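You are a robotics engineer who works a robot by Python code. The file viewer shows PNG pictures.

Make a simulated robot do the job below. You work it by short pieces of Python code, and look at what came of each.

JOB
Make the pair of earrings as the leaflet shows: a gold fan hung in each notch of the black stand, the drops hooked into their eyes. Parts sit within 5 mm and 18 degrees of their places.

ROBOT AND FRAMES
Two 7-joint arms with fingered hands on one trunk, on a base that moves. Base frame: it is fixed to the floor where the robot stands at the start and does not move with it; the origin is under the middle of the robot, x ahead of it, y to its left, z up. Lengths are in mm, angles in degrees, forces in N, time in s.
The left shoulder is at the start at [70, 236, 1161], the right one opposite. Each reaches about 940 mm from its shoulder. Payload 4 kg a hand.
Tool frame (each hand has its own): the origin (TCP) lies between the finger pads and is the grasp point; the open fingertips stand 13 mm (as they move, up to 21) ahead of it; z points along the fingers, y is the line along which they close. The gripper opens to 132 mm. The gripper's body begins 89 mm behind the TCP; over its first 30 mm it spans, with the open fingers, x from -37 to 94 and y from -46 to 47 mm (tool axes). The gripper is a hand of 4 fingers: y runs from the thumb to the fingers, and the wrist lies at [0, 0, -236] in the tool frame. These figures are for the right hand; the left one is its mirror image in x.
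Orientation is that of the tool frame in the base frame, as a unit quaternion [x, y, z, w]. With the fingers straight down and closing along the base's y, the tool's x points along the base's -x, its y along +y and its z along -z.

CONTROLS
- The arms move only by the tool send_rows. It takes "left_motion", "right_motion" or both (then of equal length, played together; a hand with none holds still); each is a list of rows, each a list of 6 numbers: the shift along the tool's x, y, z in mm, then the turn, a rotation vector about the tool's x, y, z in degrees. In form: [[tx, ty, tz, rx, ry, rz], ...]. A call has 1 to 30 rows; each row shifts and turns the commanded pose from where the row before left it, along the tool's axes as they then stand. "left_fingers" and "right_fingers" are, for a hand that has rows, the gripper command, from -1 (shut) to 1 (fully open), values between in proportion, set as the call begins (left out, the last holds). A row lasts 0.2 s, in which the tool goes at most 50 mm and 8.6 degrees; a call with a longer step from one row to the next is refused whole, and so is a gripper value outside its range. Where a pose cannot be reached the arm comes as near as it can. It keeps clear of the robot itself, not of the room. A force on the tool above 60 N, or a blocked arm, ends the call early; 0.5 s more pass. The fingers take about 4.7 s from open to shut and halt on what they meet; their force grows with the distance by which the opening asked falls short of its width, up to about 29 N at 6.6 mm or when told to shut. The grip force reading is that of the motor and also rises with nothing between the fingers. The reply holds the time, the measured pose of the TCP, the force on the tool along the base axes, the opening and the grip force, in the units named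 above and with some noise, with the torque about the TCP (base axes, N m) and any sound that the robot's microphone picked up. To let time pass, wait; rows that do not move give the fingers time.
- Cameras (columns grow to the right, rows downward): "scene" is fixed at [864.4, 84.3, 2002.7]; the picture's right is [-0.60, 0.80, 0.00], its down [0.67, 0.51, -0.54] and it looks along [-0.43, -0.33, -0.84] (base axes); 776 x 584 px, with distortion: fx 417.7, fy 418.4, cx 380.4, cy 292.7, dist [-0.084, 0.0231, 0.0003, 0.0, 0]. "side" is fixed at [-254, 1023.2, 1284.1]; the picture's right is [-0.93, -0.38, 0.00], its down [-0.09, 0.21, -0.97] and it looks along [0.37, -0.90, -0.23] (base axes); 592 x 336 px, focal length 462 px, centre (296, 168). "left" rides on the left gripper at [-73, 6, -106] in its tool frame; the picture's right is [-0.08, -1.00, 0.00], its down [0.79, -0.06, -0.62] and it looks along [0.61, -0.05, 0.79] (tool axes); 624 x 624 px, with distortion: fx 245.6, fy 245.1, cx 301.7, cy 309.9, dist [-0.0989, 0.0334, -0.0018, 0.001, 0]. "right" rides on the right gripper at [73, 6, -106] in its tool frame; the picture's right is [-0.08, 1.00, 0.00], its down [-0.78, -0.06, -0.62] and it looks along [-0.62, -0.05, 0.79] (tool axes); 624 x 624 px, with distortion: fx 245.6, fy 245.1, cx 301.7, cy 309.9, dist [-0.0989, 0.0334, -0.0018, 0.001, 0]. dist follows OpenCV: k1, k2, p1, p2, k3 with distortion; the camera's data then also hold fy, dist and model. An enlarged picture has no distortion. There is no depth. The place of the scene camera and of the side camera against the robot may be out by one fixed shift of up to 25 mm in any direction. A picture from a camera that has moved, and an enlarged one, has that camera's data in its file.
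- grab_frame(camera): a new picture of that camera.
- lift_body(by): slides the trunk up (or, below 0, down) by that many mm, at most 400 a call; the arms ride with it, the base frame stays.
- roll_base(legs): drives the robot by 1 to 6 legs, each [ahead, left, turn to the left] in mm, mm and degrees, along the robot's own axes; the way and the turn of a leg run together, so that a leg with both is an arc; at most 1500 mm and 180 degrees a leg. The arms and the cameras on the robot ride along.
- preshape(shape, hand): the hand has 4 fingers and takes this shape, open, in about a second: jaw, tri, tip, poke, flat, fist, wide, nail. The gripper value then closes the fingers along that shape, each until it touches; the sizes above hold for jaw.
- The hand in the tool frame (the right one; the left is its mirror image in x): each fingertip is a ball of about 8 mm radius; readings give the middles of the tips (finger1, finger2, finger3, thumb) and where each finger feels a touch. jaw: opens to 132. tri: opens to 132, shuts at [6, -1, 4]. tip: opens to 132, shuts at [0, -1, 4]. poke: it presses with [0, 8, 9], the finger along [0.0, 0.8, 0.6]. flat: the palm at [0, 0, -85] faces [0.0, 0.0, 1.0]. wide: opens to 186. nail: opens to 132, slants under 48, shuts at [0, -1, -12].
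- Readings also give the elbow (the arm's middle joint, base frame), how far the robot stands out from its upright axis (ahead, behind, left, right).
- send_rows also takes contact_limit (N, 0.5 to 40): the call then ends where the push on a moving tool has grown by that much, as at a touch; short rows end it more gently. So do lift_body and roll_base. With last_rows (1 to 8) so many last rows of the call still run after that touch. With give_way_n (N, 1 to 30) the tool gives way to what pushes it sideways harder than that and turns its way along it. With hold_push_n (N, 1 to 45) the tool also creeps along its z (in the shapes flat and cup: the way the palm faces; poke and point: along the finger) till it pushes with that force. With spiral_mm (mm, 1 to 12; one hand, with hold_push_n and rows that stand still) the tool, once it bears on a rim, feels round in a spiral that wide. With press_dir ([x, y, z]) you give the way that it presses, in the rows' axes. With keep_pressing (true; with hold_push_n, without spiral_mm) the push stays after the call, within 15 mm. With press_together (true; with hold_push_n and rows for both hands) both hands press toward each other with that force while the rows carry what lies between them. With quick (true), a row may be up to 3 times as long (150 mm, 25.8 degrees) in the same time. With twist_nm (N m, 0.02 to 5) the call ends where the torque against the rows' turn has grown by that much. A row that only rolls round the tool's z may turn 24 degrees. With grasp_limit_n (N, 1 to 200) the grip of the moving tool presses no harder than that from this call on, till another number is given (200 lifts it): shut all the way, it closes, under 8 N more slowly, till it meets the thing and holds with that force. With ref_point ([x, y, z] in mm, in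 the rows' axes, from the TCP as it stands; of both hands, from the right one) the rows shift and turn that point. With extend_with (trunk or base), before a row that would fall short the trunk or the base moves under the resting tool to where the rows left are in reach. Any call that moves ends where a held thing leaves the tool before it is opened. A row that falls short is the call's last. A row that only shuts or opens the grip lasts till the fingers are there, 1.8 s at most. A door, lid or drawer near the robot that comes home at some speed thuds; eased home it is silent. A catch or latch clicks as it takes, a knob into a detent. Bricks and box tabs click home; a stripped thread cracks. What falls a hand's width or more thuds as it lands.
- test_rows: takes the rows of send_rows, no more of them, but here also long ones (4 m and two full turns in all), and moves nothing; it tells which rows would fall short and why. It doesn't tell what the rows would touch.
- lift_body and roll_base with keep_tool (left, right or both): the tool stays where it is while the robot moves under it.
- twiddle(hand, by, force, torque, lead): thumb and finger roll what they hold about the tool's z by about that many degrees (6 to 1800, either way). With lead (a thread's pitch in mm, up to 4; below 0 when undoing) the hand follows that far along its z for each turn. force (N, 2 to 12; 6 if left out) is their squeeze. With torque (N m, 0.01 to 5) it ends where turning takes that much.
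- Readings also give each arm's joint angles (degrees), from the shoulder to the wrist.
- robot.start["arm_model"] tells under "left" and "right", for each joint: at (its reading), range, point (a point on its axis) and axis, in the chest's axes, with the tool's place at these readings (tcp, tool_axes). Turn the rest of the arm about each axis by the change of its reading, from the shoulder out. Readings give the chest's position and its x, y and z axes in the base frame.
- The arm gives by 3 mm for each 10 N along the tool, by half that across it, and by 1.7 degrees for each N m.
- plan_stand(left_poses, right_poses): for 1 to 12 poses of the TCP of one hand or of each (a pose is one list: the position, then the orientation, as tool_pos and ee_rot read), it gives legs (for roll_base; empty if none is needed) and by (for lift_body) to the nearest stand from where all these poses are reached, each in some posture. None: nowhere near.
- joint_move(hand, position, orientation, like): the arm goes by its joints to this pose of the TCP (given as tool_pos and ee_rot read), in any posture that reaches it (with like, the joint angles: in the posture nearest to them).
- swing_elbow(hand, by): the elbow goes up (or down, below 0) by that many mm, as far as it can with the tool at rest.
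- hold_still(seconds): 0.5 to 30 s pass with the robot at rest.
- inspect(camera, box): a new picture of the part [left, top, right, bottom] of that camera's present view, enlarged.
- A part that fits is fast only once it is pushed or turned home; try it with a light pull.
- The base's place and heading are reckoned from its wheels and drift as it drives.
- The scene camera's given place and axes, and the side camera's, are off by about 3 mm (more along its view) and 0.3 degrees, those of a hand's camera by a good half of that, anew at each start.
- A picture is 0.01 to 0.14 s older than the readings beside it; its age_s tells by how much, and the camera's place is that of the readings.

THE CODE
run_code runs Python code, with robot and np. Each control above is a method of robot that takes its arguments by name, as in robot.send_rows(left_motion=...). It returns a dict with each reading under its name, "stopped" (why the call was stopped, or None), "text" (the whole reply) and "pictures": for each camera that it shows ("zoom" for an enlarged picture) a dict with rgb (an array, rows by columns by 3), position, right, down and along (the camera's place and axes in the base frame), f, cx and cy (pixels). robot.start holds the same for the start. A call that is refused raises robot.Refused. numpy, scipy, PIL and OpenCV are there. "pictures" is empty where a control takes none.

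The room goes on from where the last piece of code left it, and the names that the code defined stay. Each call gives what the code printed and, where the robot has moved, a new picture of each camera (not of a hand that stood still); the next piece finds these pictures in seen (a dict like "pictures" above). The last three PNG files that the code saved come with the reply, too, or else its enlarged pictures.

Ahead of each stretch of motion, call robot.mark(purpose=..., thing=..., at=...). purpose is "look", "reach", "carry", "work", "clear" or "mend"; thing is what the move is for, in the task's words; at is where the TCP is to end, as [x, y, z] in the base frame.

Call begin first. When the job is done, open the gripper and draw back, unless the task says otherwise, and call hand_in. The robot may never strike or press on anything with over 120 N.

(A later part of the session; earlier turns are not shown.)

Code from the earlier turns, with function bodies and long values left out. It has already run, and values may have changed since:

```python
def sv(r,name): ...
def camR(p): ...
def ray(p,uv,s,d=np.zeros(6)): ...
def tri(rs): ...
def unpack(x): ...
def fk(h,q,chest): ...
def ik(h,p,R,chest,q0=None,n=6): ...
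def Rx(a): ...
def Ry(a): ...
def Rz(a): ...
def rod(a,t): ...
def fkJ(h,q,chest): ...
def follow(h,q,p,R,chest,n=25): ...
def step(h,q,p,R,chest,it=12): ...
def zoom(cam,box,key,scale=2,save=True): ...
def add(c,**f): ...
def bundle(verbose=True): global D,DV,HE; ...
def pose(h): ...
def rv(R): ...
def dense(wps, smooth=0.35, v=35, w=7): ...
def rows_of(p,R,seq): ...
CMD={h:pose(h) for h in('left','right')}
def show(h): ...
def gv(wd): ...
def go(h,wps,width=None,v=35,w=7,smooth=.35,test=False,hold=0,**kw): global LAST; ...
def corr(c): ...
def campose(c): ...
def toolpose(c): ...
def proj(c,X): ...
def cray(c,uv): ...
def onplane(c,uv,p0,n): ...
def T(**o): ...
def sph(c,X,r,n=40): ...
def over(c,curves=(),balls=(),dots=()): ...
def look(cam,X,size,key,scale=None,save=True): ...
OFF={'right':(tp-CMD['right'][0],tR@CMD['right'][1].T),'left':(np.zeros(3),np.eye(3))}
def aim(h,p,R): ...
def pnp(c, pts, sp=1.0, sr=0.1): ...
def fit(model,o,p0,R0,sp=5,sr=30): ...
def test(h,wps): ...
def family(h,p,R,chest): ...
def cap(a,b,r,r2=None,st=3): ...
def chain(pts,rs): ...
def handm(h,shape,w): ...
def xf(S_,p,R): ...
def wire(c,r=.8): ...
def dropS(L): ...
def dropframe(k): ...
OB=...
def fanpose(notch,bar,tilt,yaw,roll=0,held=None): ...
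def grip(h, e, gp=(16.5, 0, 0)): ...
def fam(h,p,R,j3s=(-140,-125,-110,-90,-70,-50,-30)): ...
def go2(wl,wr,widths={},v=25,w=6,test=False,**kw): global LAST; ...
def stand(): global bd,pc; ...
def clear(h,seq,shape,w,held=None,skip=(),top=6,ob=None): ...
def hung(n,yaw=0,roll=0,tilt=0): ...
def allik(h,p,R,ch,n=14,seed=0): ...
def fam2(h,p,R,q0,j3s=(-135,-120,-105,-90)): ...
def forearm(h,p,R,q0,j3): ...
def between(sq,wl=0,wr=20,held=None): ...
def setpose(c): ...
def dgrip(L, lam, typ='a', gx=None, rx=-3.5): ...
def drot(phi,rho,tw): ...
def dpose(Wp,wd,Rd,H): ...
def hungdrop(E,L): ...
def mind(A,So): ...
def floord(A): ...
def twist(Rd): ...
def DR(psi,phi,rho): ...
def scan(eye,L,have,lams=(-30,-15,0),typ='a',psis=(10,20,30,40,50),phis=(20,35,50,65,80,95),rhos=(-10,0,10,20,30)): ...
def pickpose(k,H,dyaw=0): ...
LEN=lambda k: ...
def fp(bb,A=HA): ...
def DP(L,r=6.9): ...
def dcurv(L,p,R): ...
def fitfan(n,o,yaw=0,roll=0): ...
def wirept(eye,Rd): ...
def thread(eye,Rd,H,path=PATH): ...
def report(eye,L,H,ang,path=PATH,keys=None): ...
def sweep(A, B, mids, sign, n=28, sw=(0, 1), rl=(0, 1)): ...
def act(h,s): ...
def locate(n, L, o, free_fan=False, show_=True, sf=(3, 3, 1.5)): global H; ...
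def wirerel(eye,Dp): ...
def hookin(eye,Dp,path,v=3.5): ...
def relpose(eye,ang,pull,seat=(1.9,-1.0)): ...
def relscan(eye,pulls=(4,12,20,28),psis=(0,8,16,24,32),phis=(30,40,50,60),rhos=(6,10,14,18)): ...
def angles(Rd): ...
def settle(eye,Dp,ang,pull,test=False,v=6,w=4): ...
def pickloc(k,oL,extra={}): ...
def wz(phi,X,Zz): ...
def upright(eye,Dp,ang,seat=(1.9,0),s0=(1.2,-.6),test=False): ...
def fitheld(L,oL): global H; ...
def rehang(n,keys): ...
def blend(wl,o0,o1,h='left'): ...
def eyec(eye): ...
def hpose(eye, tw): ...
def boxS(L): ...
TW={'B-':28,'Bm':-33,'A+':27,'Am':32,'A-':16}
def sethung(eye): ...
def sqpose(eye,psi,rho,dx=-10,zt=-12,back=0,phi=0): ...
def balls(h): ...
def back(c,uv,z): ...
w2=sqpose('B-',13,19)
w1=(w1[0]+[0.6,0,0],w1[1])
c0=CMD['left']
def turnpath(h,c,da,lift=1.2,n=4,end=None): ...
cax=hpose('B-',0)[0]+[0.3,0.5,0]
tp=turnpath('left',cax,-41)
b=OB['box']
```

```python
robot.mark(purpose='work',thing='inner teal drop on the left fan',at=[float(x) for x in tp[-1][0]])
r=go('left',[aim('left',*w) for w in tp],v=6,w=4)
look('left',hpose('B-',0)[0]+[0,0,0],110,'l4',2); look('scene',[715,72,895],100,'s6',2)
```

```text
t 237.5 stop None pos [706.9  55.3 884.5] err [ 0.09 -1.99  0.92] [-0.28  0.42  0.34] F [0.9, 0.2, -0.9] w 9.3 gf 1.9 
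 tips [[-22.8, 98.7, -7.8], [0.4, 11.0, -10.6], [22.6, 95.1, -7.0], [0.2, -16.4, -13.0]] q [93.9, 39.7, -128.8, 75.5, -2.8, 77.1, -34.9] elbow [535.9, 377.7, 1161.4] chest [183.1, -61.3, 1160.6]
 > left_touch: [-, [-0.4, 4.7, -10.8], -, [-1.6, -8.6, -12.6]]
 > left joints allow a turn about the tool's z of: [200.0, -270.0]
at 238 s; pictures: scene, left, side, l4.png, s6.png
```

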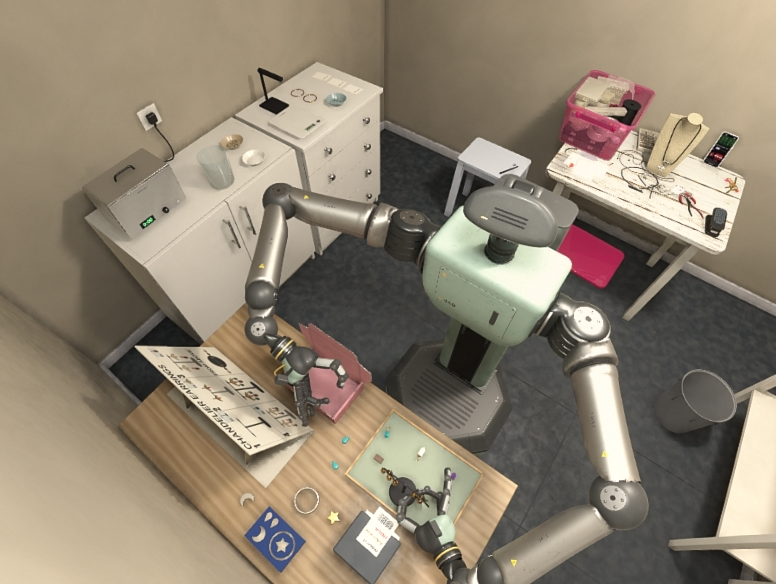

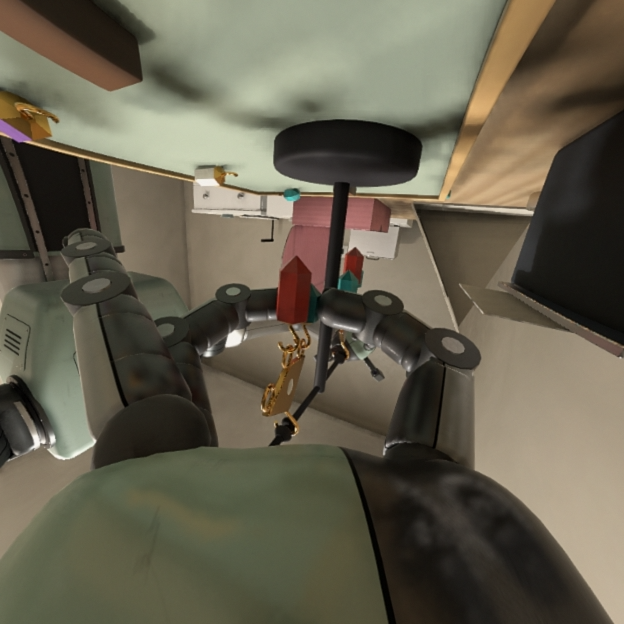

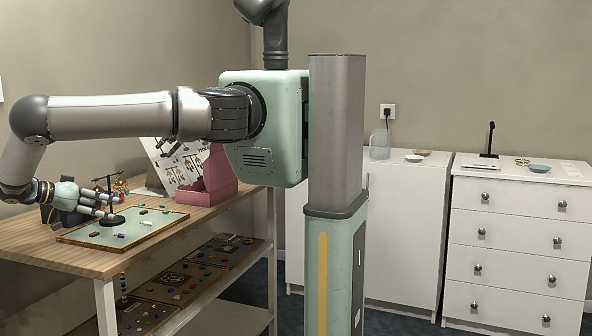

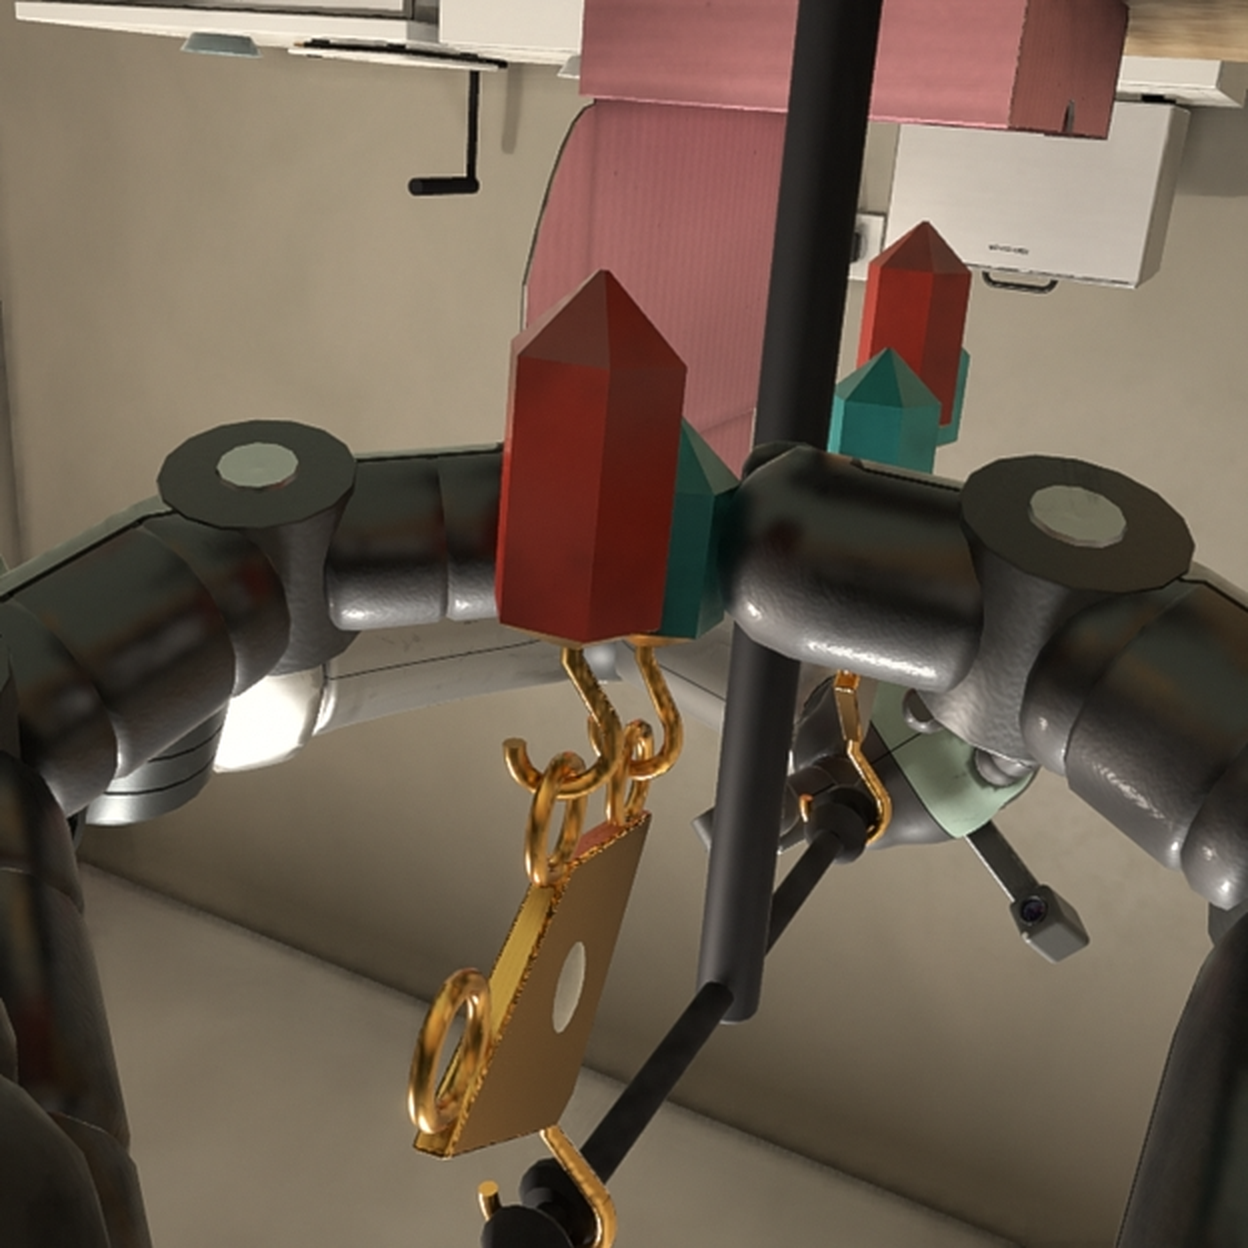

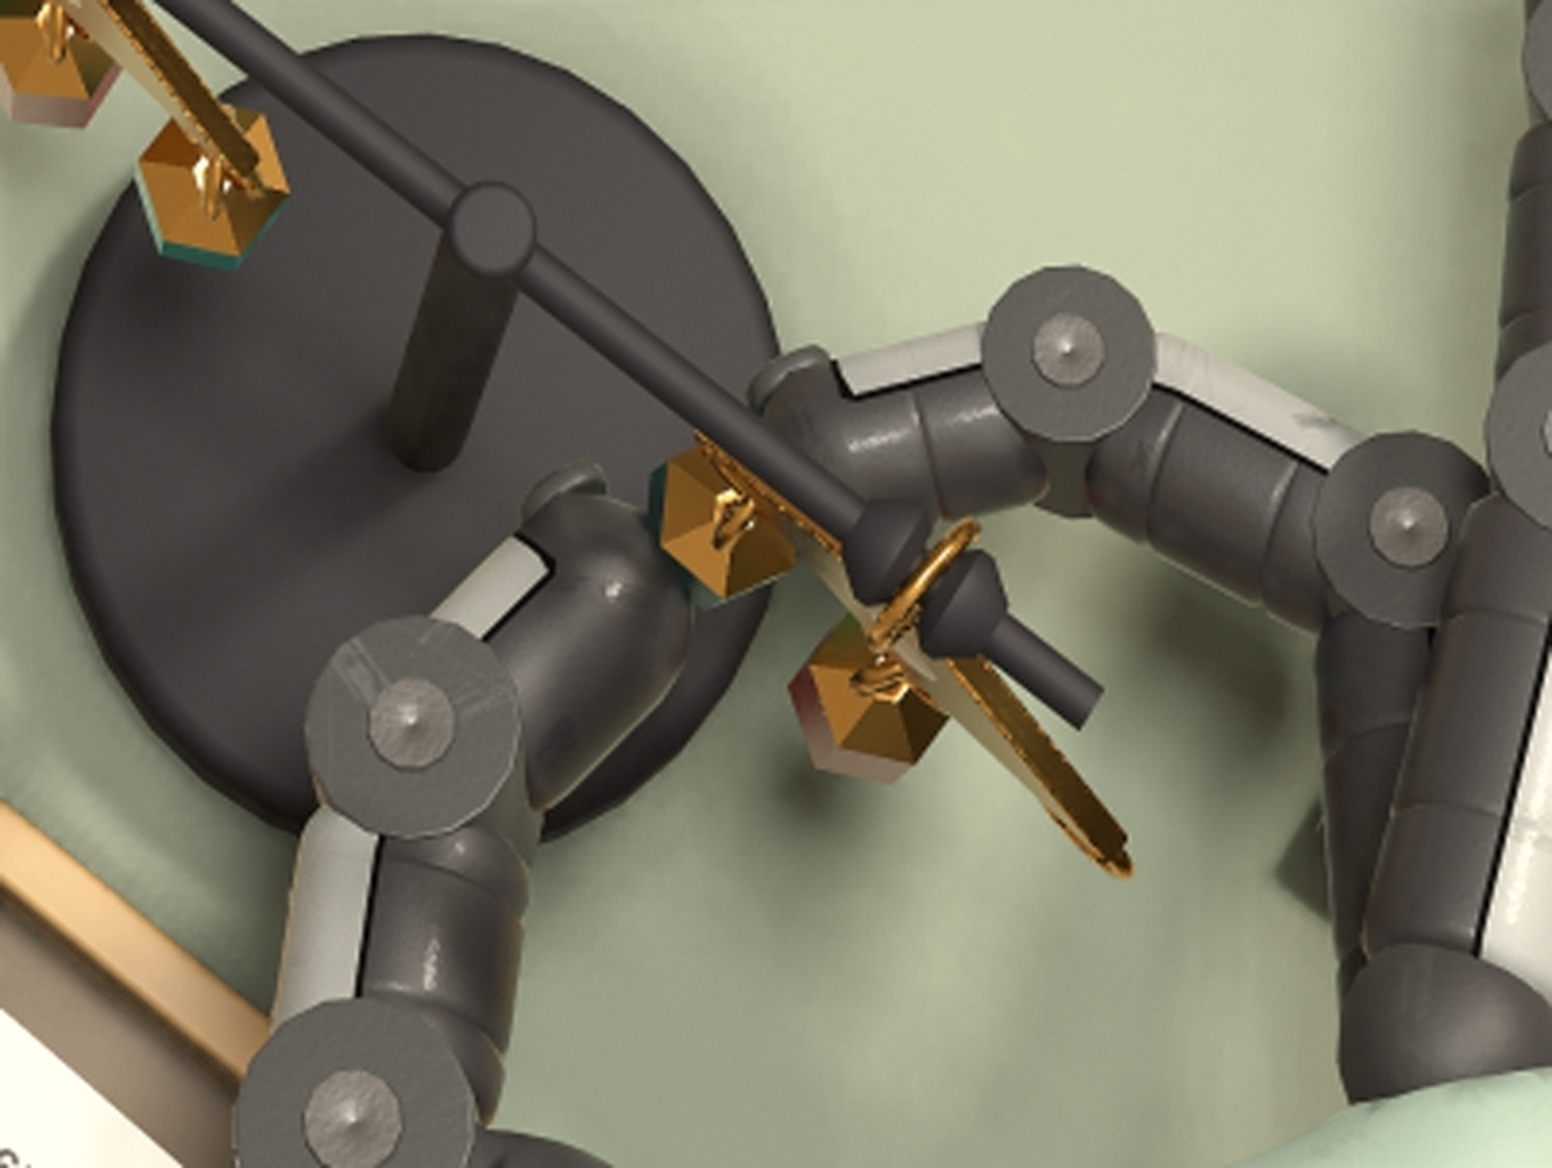

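```python
c0=CMD['left']
r=go('left',[(c0[0]+[0.3,1.2,-1.7],c0[1])],v=2)
robot.mark(purpose='clear',thing='inner teal drop on the left fan',at=[float(x) for x in CMD['left'][0]])
r=go('left',[CMD['left']],width=27,hold=2)
look('scene',[715,72,895],100,'s6',2)
```

```text
t 238.3 stop None pos [707.8  56.7 882.3] err [ 0.69 -1.79  0.42] [-0.2   0.24  0.55] F [-0.3, 1.0, 0.4] w 9.3 gf 1.5 
 tips [[-22.8, 98.7, -7.8], [0.4, 11.0, -10.6], [22.6, 95.1, -7.0], [0.2, -16.4, -13.0]] q [93.7, 39.6, -128.8, 75.1, -2.7, 77.3, -34.9] elbow [536.6, 376.6, 1160.4] chest [182.8, -61.1, 1160.6]
 > left_touch: [-, [-0.2, 5.2, -9.9], -, [-1.0, -6.9, -12.6]]
 > left joints allow a turn about the tool's z of: [200.0, -270.0]
t 240.5 stop None pos [707.8  56.7 882.4] err [ 0.69 -1.79  0.52] [-0.31  0.29  0.43] F [0.3, -0.1, 0.0] w 26.5 gf 0.0 
 tips [[-22.7, 101.5, -11.8], [0.3, 21.2, -11.2], [22.9, 101.5, -12.0], [0.7, -22.7, -11.7]] q [93.7, 39.6, -128.8, 75.1, -2.7, 77.3, -34.9] elbow [536.6, 376.6, 1160.4] chest [182.8, -61.1, 1160.6]
 > left_mean force: [-0.18, -0.12, -0.05]
 > right_mean force: [0.03, 0.11, -0.13]
 > left joints allow a turn about the tool's z of: [200.0, -270.0]
at 241 s; pictures: scene, left, side, s6.png
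```

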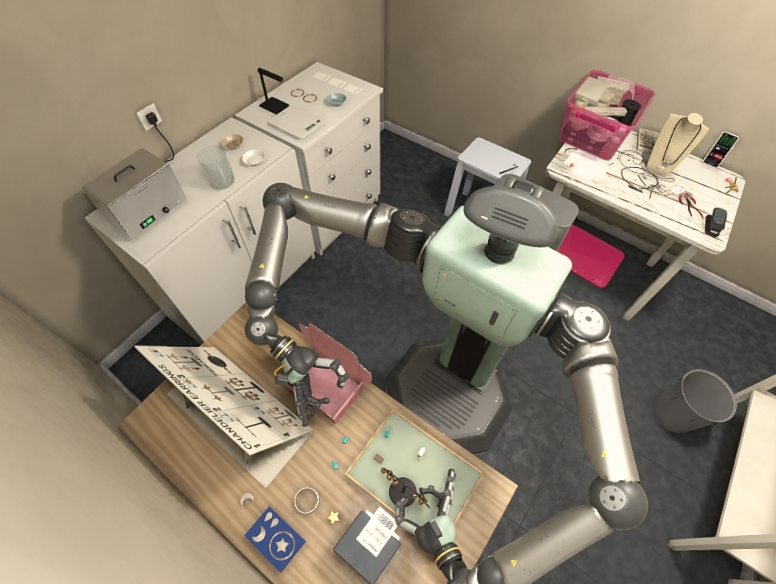

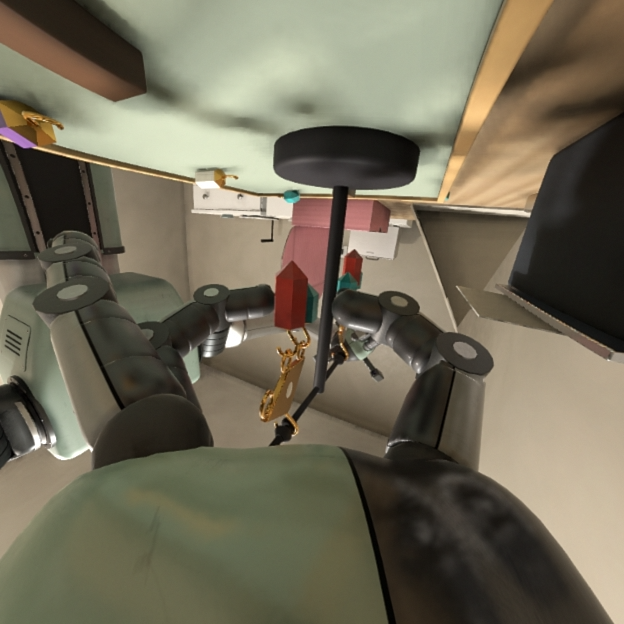

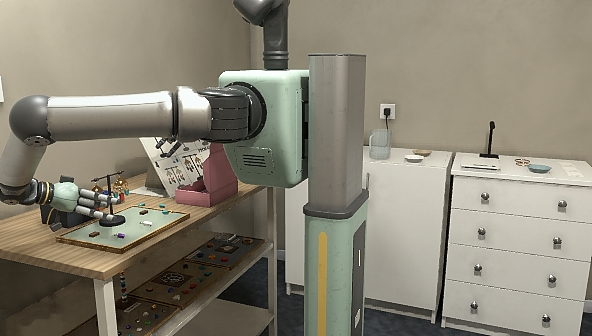

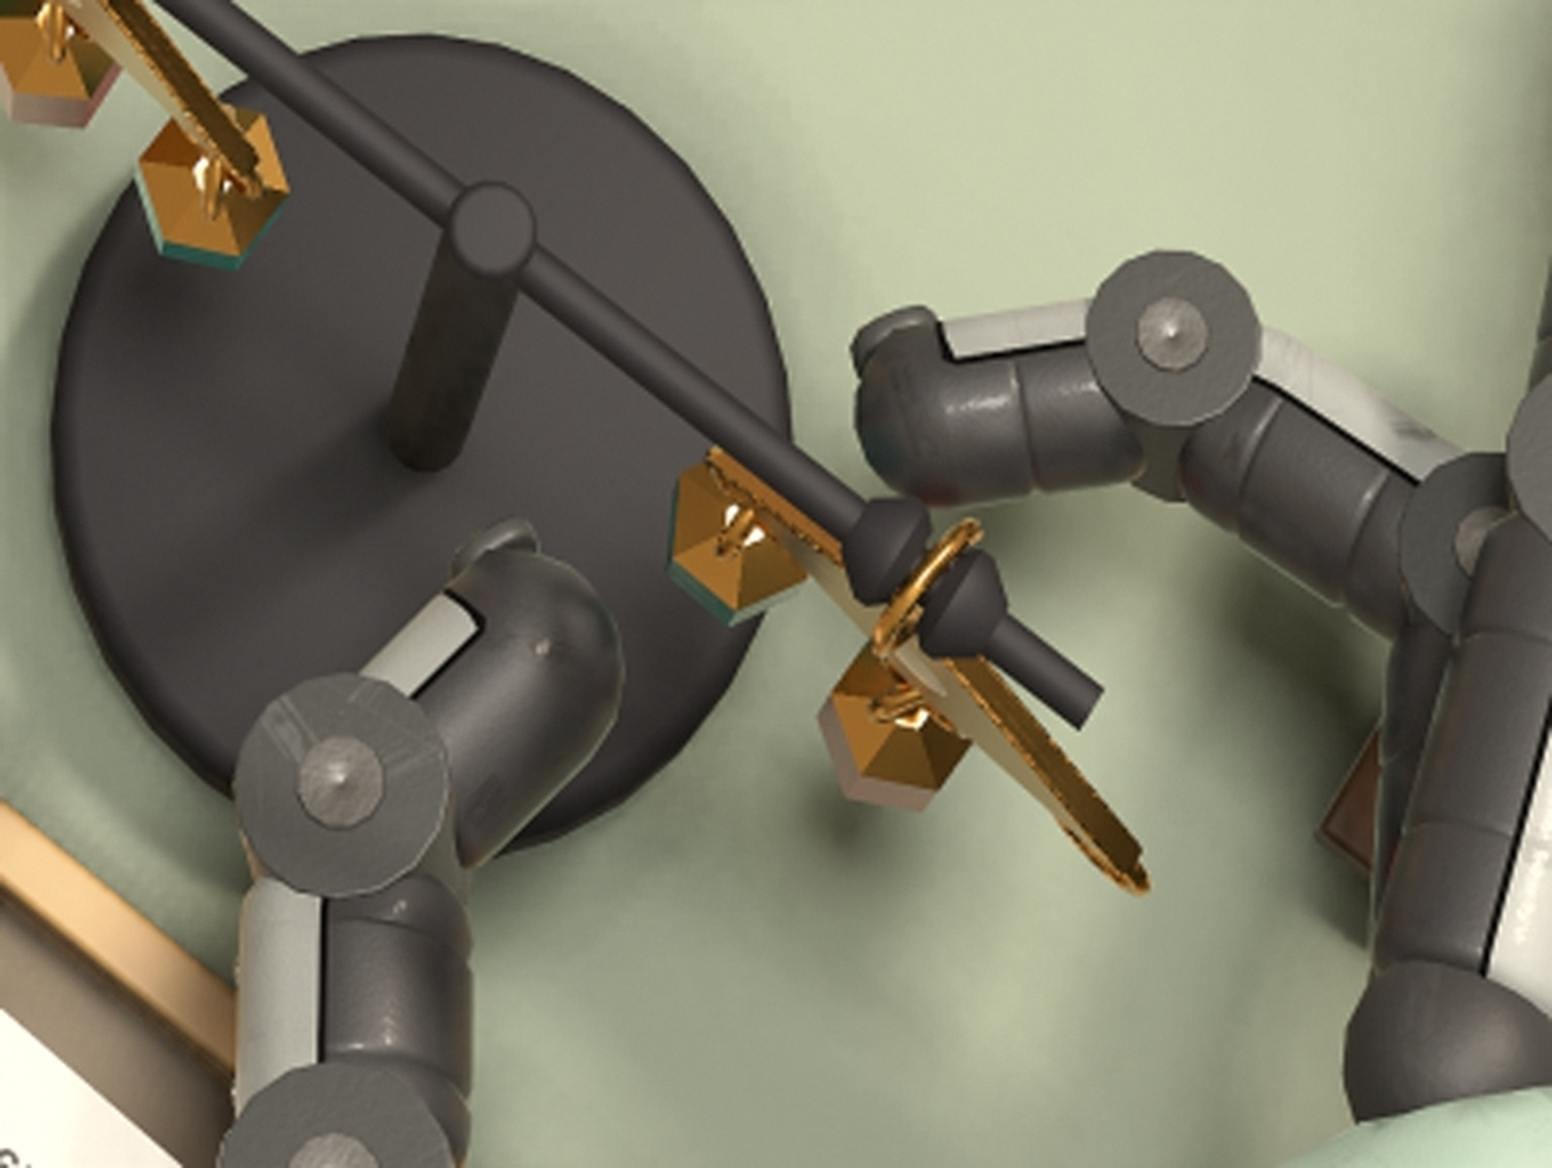

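```python
TW['B-']=-2; sethung('B-')
A0=act('left',CMD['left'])
w2=sqpose('Bm',-16,19,dx=-9); w1=sqpose('B-',-19,19,back=7); w1=(w1[0]+[1.0,0,-1],w1[1])
clear('left',dense([A0,w1,w2],v=2,w=2),'nail',26.5); clear('left',[w2],'nail',10,skip=('hungBm',))
robot.mark(purpose='reach',thing='red drop on the left fan',at=[float(x) for x in w2[0]])
r=go('left',[aim('left',*w1),aim('left',*w2)],v=6,w=4)
look('scene',[715,78,895],100,'s6',2)
```

```text
13 [('thumb-hungB-', 4.0, 0), ('thumb-hungBm', 4.8, 12), ('fing-hungBm', 5.9, 8), ('fing-hungB-', 7.2, 0), ('thumb-box', 8.1, 0), ('cam-rim', 8.7, 0)]
1 [('thumb-hungB-', 4.8, 0), ('fing-hungB-', 9.7, 0), ('thumb-hungB', 14.2, 0), ('fing-hungB', 16.7, 0), ('cam-floor', 21.0, 0), ('thumb-box', 23.3, 0)]
t 242.0 stop None pos [713.1  76.6 879.9] err [1.61 0.1  1.13] [-0.14  0.05  0.35] F [0.1, 0.8, -0.2] w 26.5 gf 0.1 
 tips [[-22.7, 101.5, -11.8], [0.3, 21.2, -11.2], [22.9, 101.5, -12.0], [0.7, -22.7, -11.7]] q [93.2, 49.0, -126.3, 83.5, -3.1, 66.3, -32.6] elbow [495.5, 418.9, 1155.5] chest [184.2, -59.3, 1161.9]
 > left joints allow a turn about the tool's z of: [160.0, -250.0]
at 242 s; pictures: scene, left, side, s6.png
```

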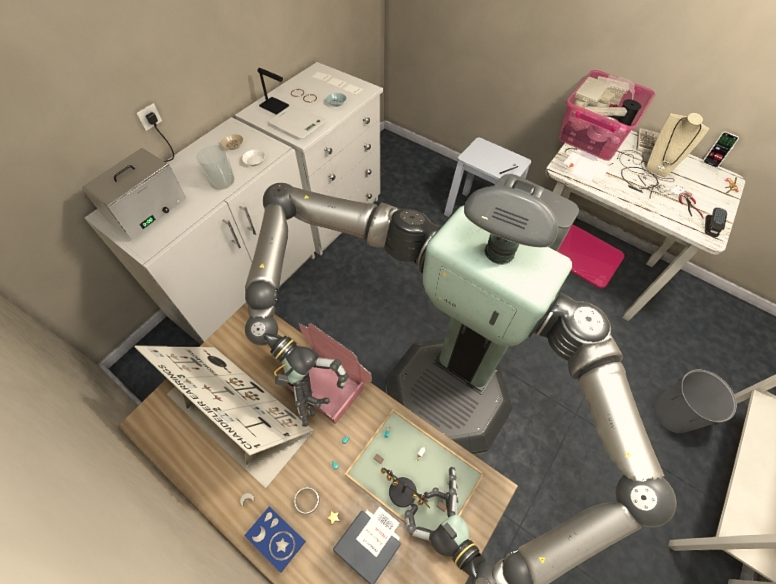

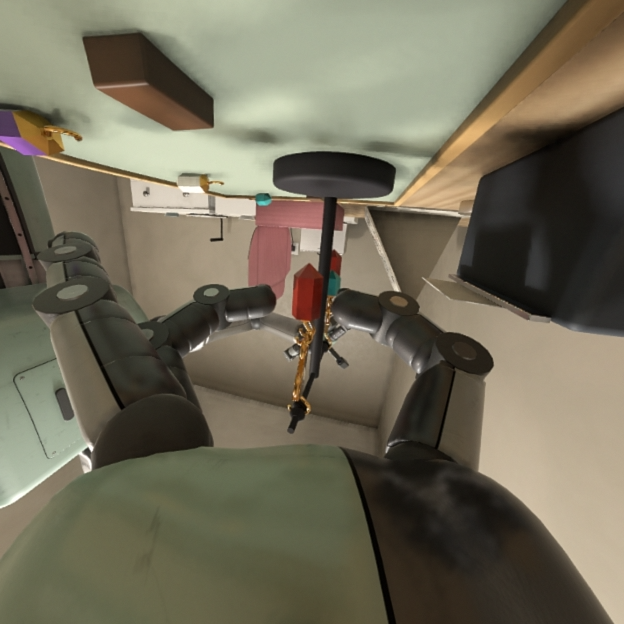

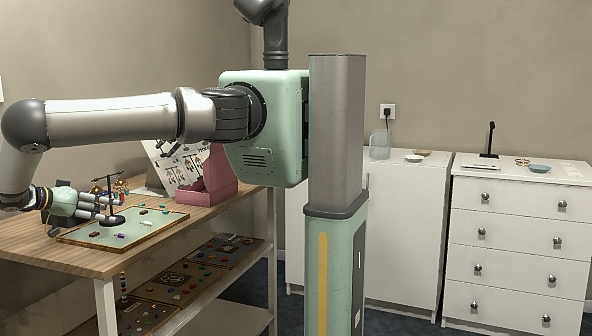

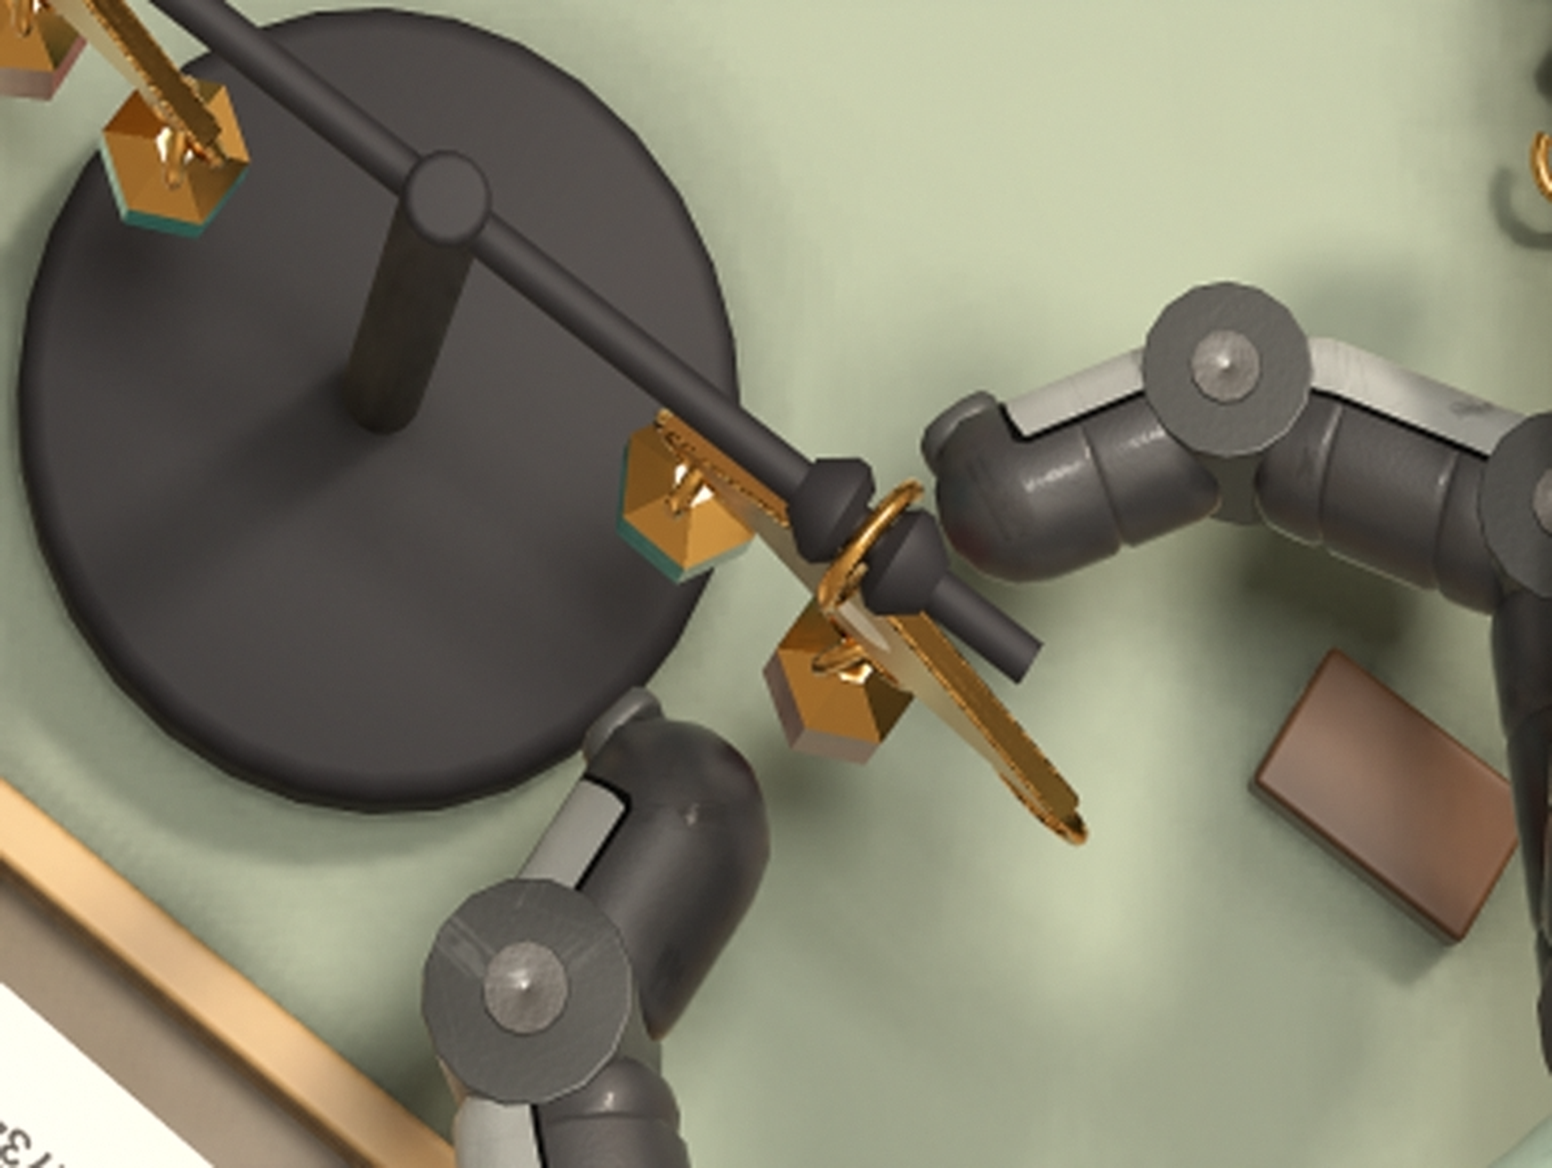

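```python
r=go('left',[CMD['left']],width=0,hold=4,grasp_limit_n=2)
look('scene',[715,78,895],100,'s6',2)
```

```text
t 244.2 stop None pos [713.1  76.3 879.9] err [ 1.61 -0.2   1.13] [-0.14  0.05  0.35] F [-0.3, -0.2, 0.1] w 9.6 gf 2.1 
 tips [[-22.8, 95.7, -5.9], [-0.4, 10.7, -11.0], [22.8, 94.4, -5.6], [0.2, -16.5, -12.8]] q [93.2, 49.0, -126.3, 83.5, -3.1, 66.3, -32.6] elbow [495.5, 418.9, 1155.5] chest [184.3, -59.5, 1161.9]
 > left_mean force: [0.09, 0.03, 0.15]
 > left_touch: [-, [0.4, 4.2, -12.2], -, [0.0, -8.1, -11.3]]
 > right_mean force: [-0.1, -0.03, 0.24]
 > left joints allow a turn about the tool's z of: [160.0, -250.0]
at 244 s; pictures: scene, left, side, s6.png
```

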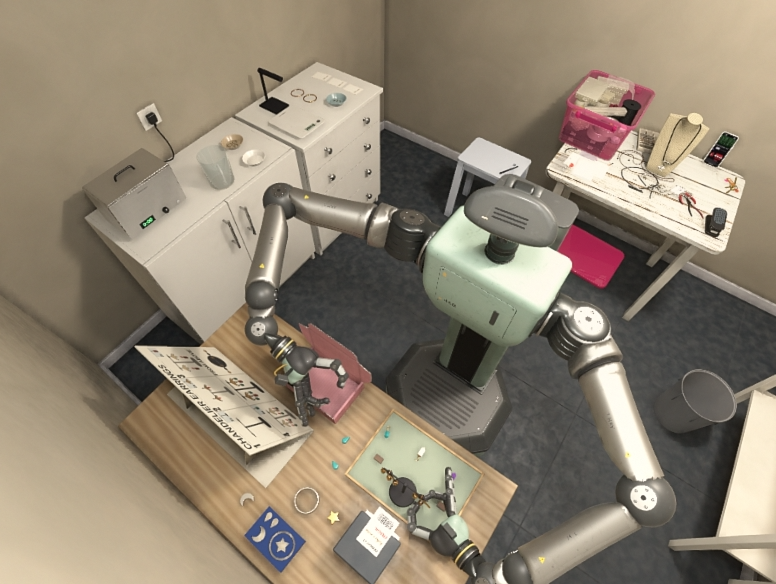

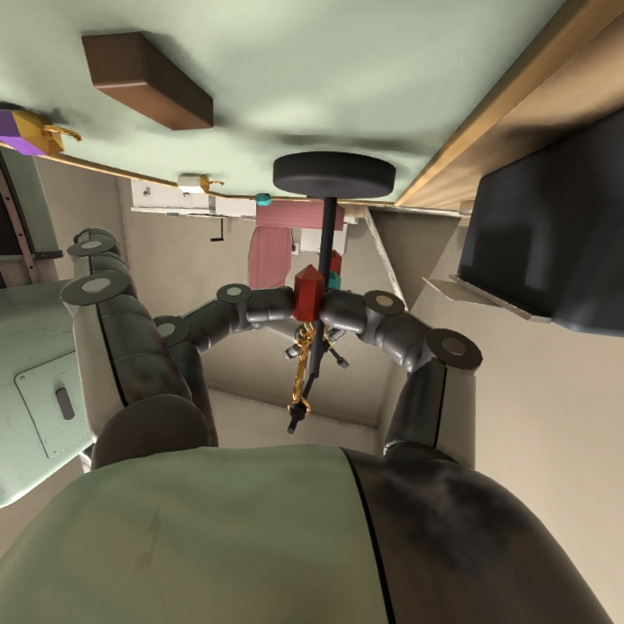

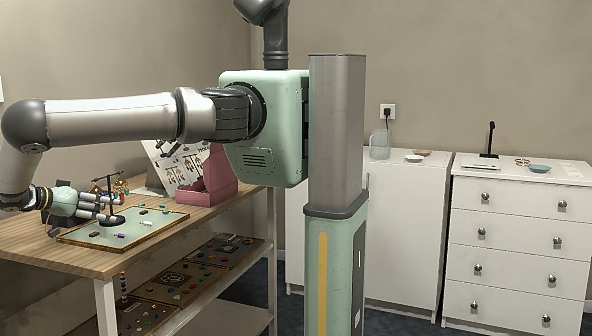

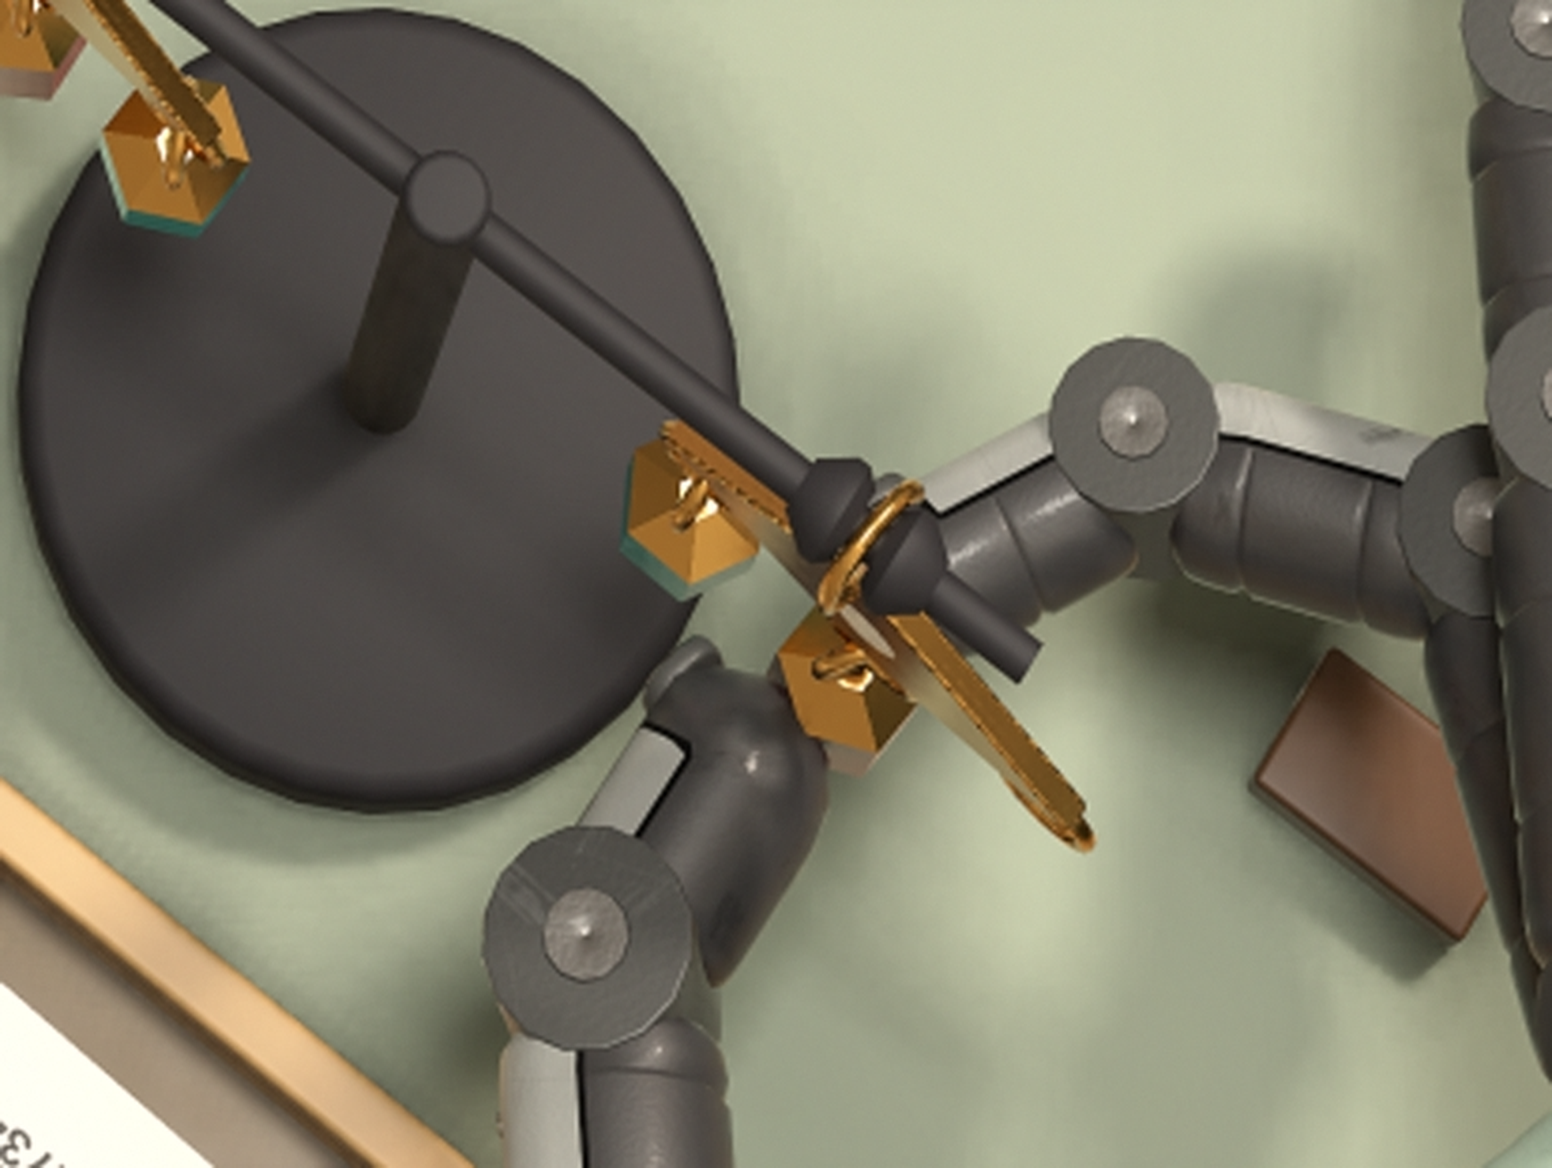

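```python
p0,R0=act('left',CMD['left']); cax=p0+R0@np.array([0.2,-2,-11.8])
tp=turnpath('left',cax,29,lift=1.3,end=1.2)
clear('left',tp,'nail',10,skip=('hungBm',))
robot.mark(purpose='work',thing='red drop on the left fan',at=[float(x) for x in tp[-1][0]])
r=go('left',[aim('left',*w) for w in tp],v=6,w=4)
robot.mark(purpose='clear',thing='red drop on the left fan',at=[float(x) for x in tp[-1][0]+[0,30,0]])
r=go('left',[CMD['left']],width=22,hold=2)
look('scene',[715,78,895],100,'s6',2)
```

```text
4 [('fing-hungB-', 2.7, 3), ('thumb-hungB-', 6.3, 0), ('thumb-hungB', 13.0, 3), ('fing-hungB', 15.6, 0), ('cam-floor', 22.2, 3), ('splay-P', 27.3, 0)]
t 246.3 stop None pos [716.8  75.6 880.5] err [-0.21  0.24  0.53] [-0.16  0.33  0.52] F [-0.4, -0.5, -0.9] w 9.5 gf 2.0 
 tips [[-22.9, 94.4, -6.9], [-0.4, 10.7, -11.0], [22.8, 94.4, -5.6], [0.2, -16.5, -12.8]] q [90.9, 65.3, -123.4, 106.3, 2.9, 31.8, -23.3] elbow [418.8, 483.4, 1146.7] chest [184.3, -59.6, 1159.3]
 > left_touch: [-, [0.1, 4.8, -12.0], -, [-0.5, -8.3, -12.4]]
 > left joints allow a turn about the tool's z of: [150.0, -200.0]
t 248.5 stop None pos [716.9  75.4 880.4] err [-0.11  0.04  0.43] [-0.23  0.39  0.46] F [1.2, 1.0, -0.9] w 21.9 gf 0.1 
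 tips [[-22.3, 100.0, -8.7], [0.1, 19.1, -12.2], [22.6, 98.6, -8.4], [0.0, -21.2, -12.9]] q [90.9, 65.2, -123.4, 106.3, 2.9, 31.9, -23.3] elbow [418.8, 483.4, 1146.7] chest [184.6, -59.7, 1159.3]
 > left_mean force: [-0.07, 0.07, 0.15]
 > right_mean force: [0.0, 0.06, -0.06]
 > left joints allow a turn about the tool's z of: [150.0, -200.0]
at 249 s; pictures: scene, left, side, s6.png
```

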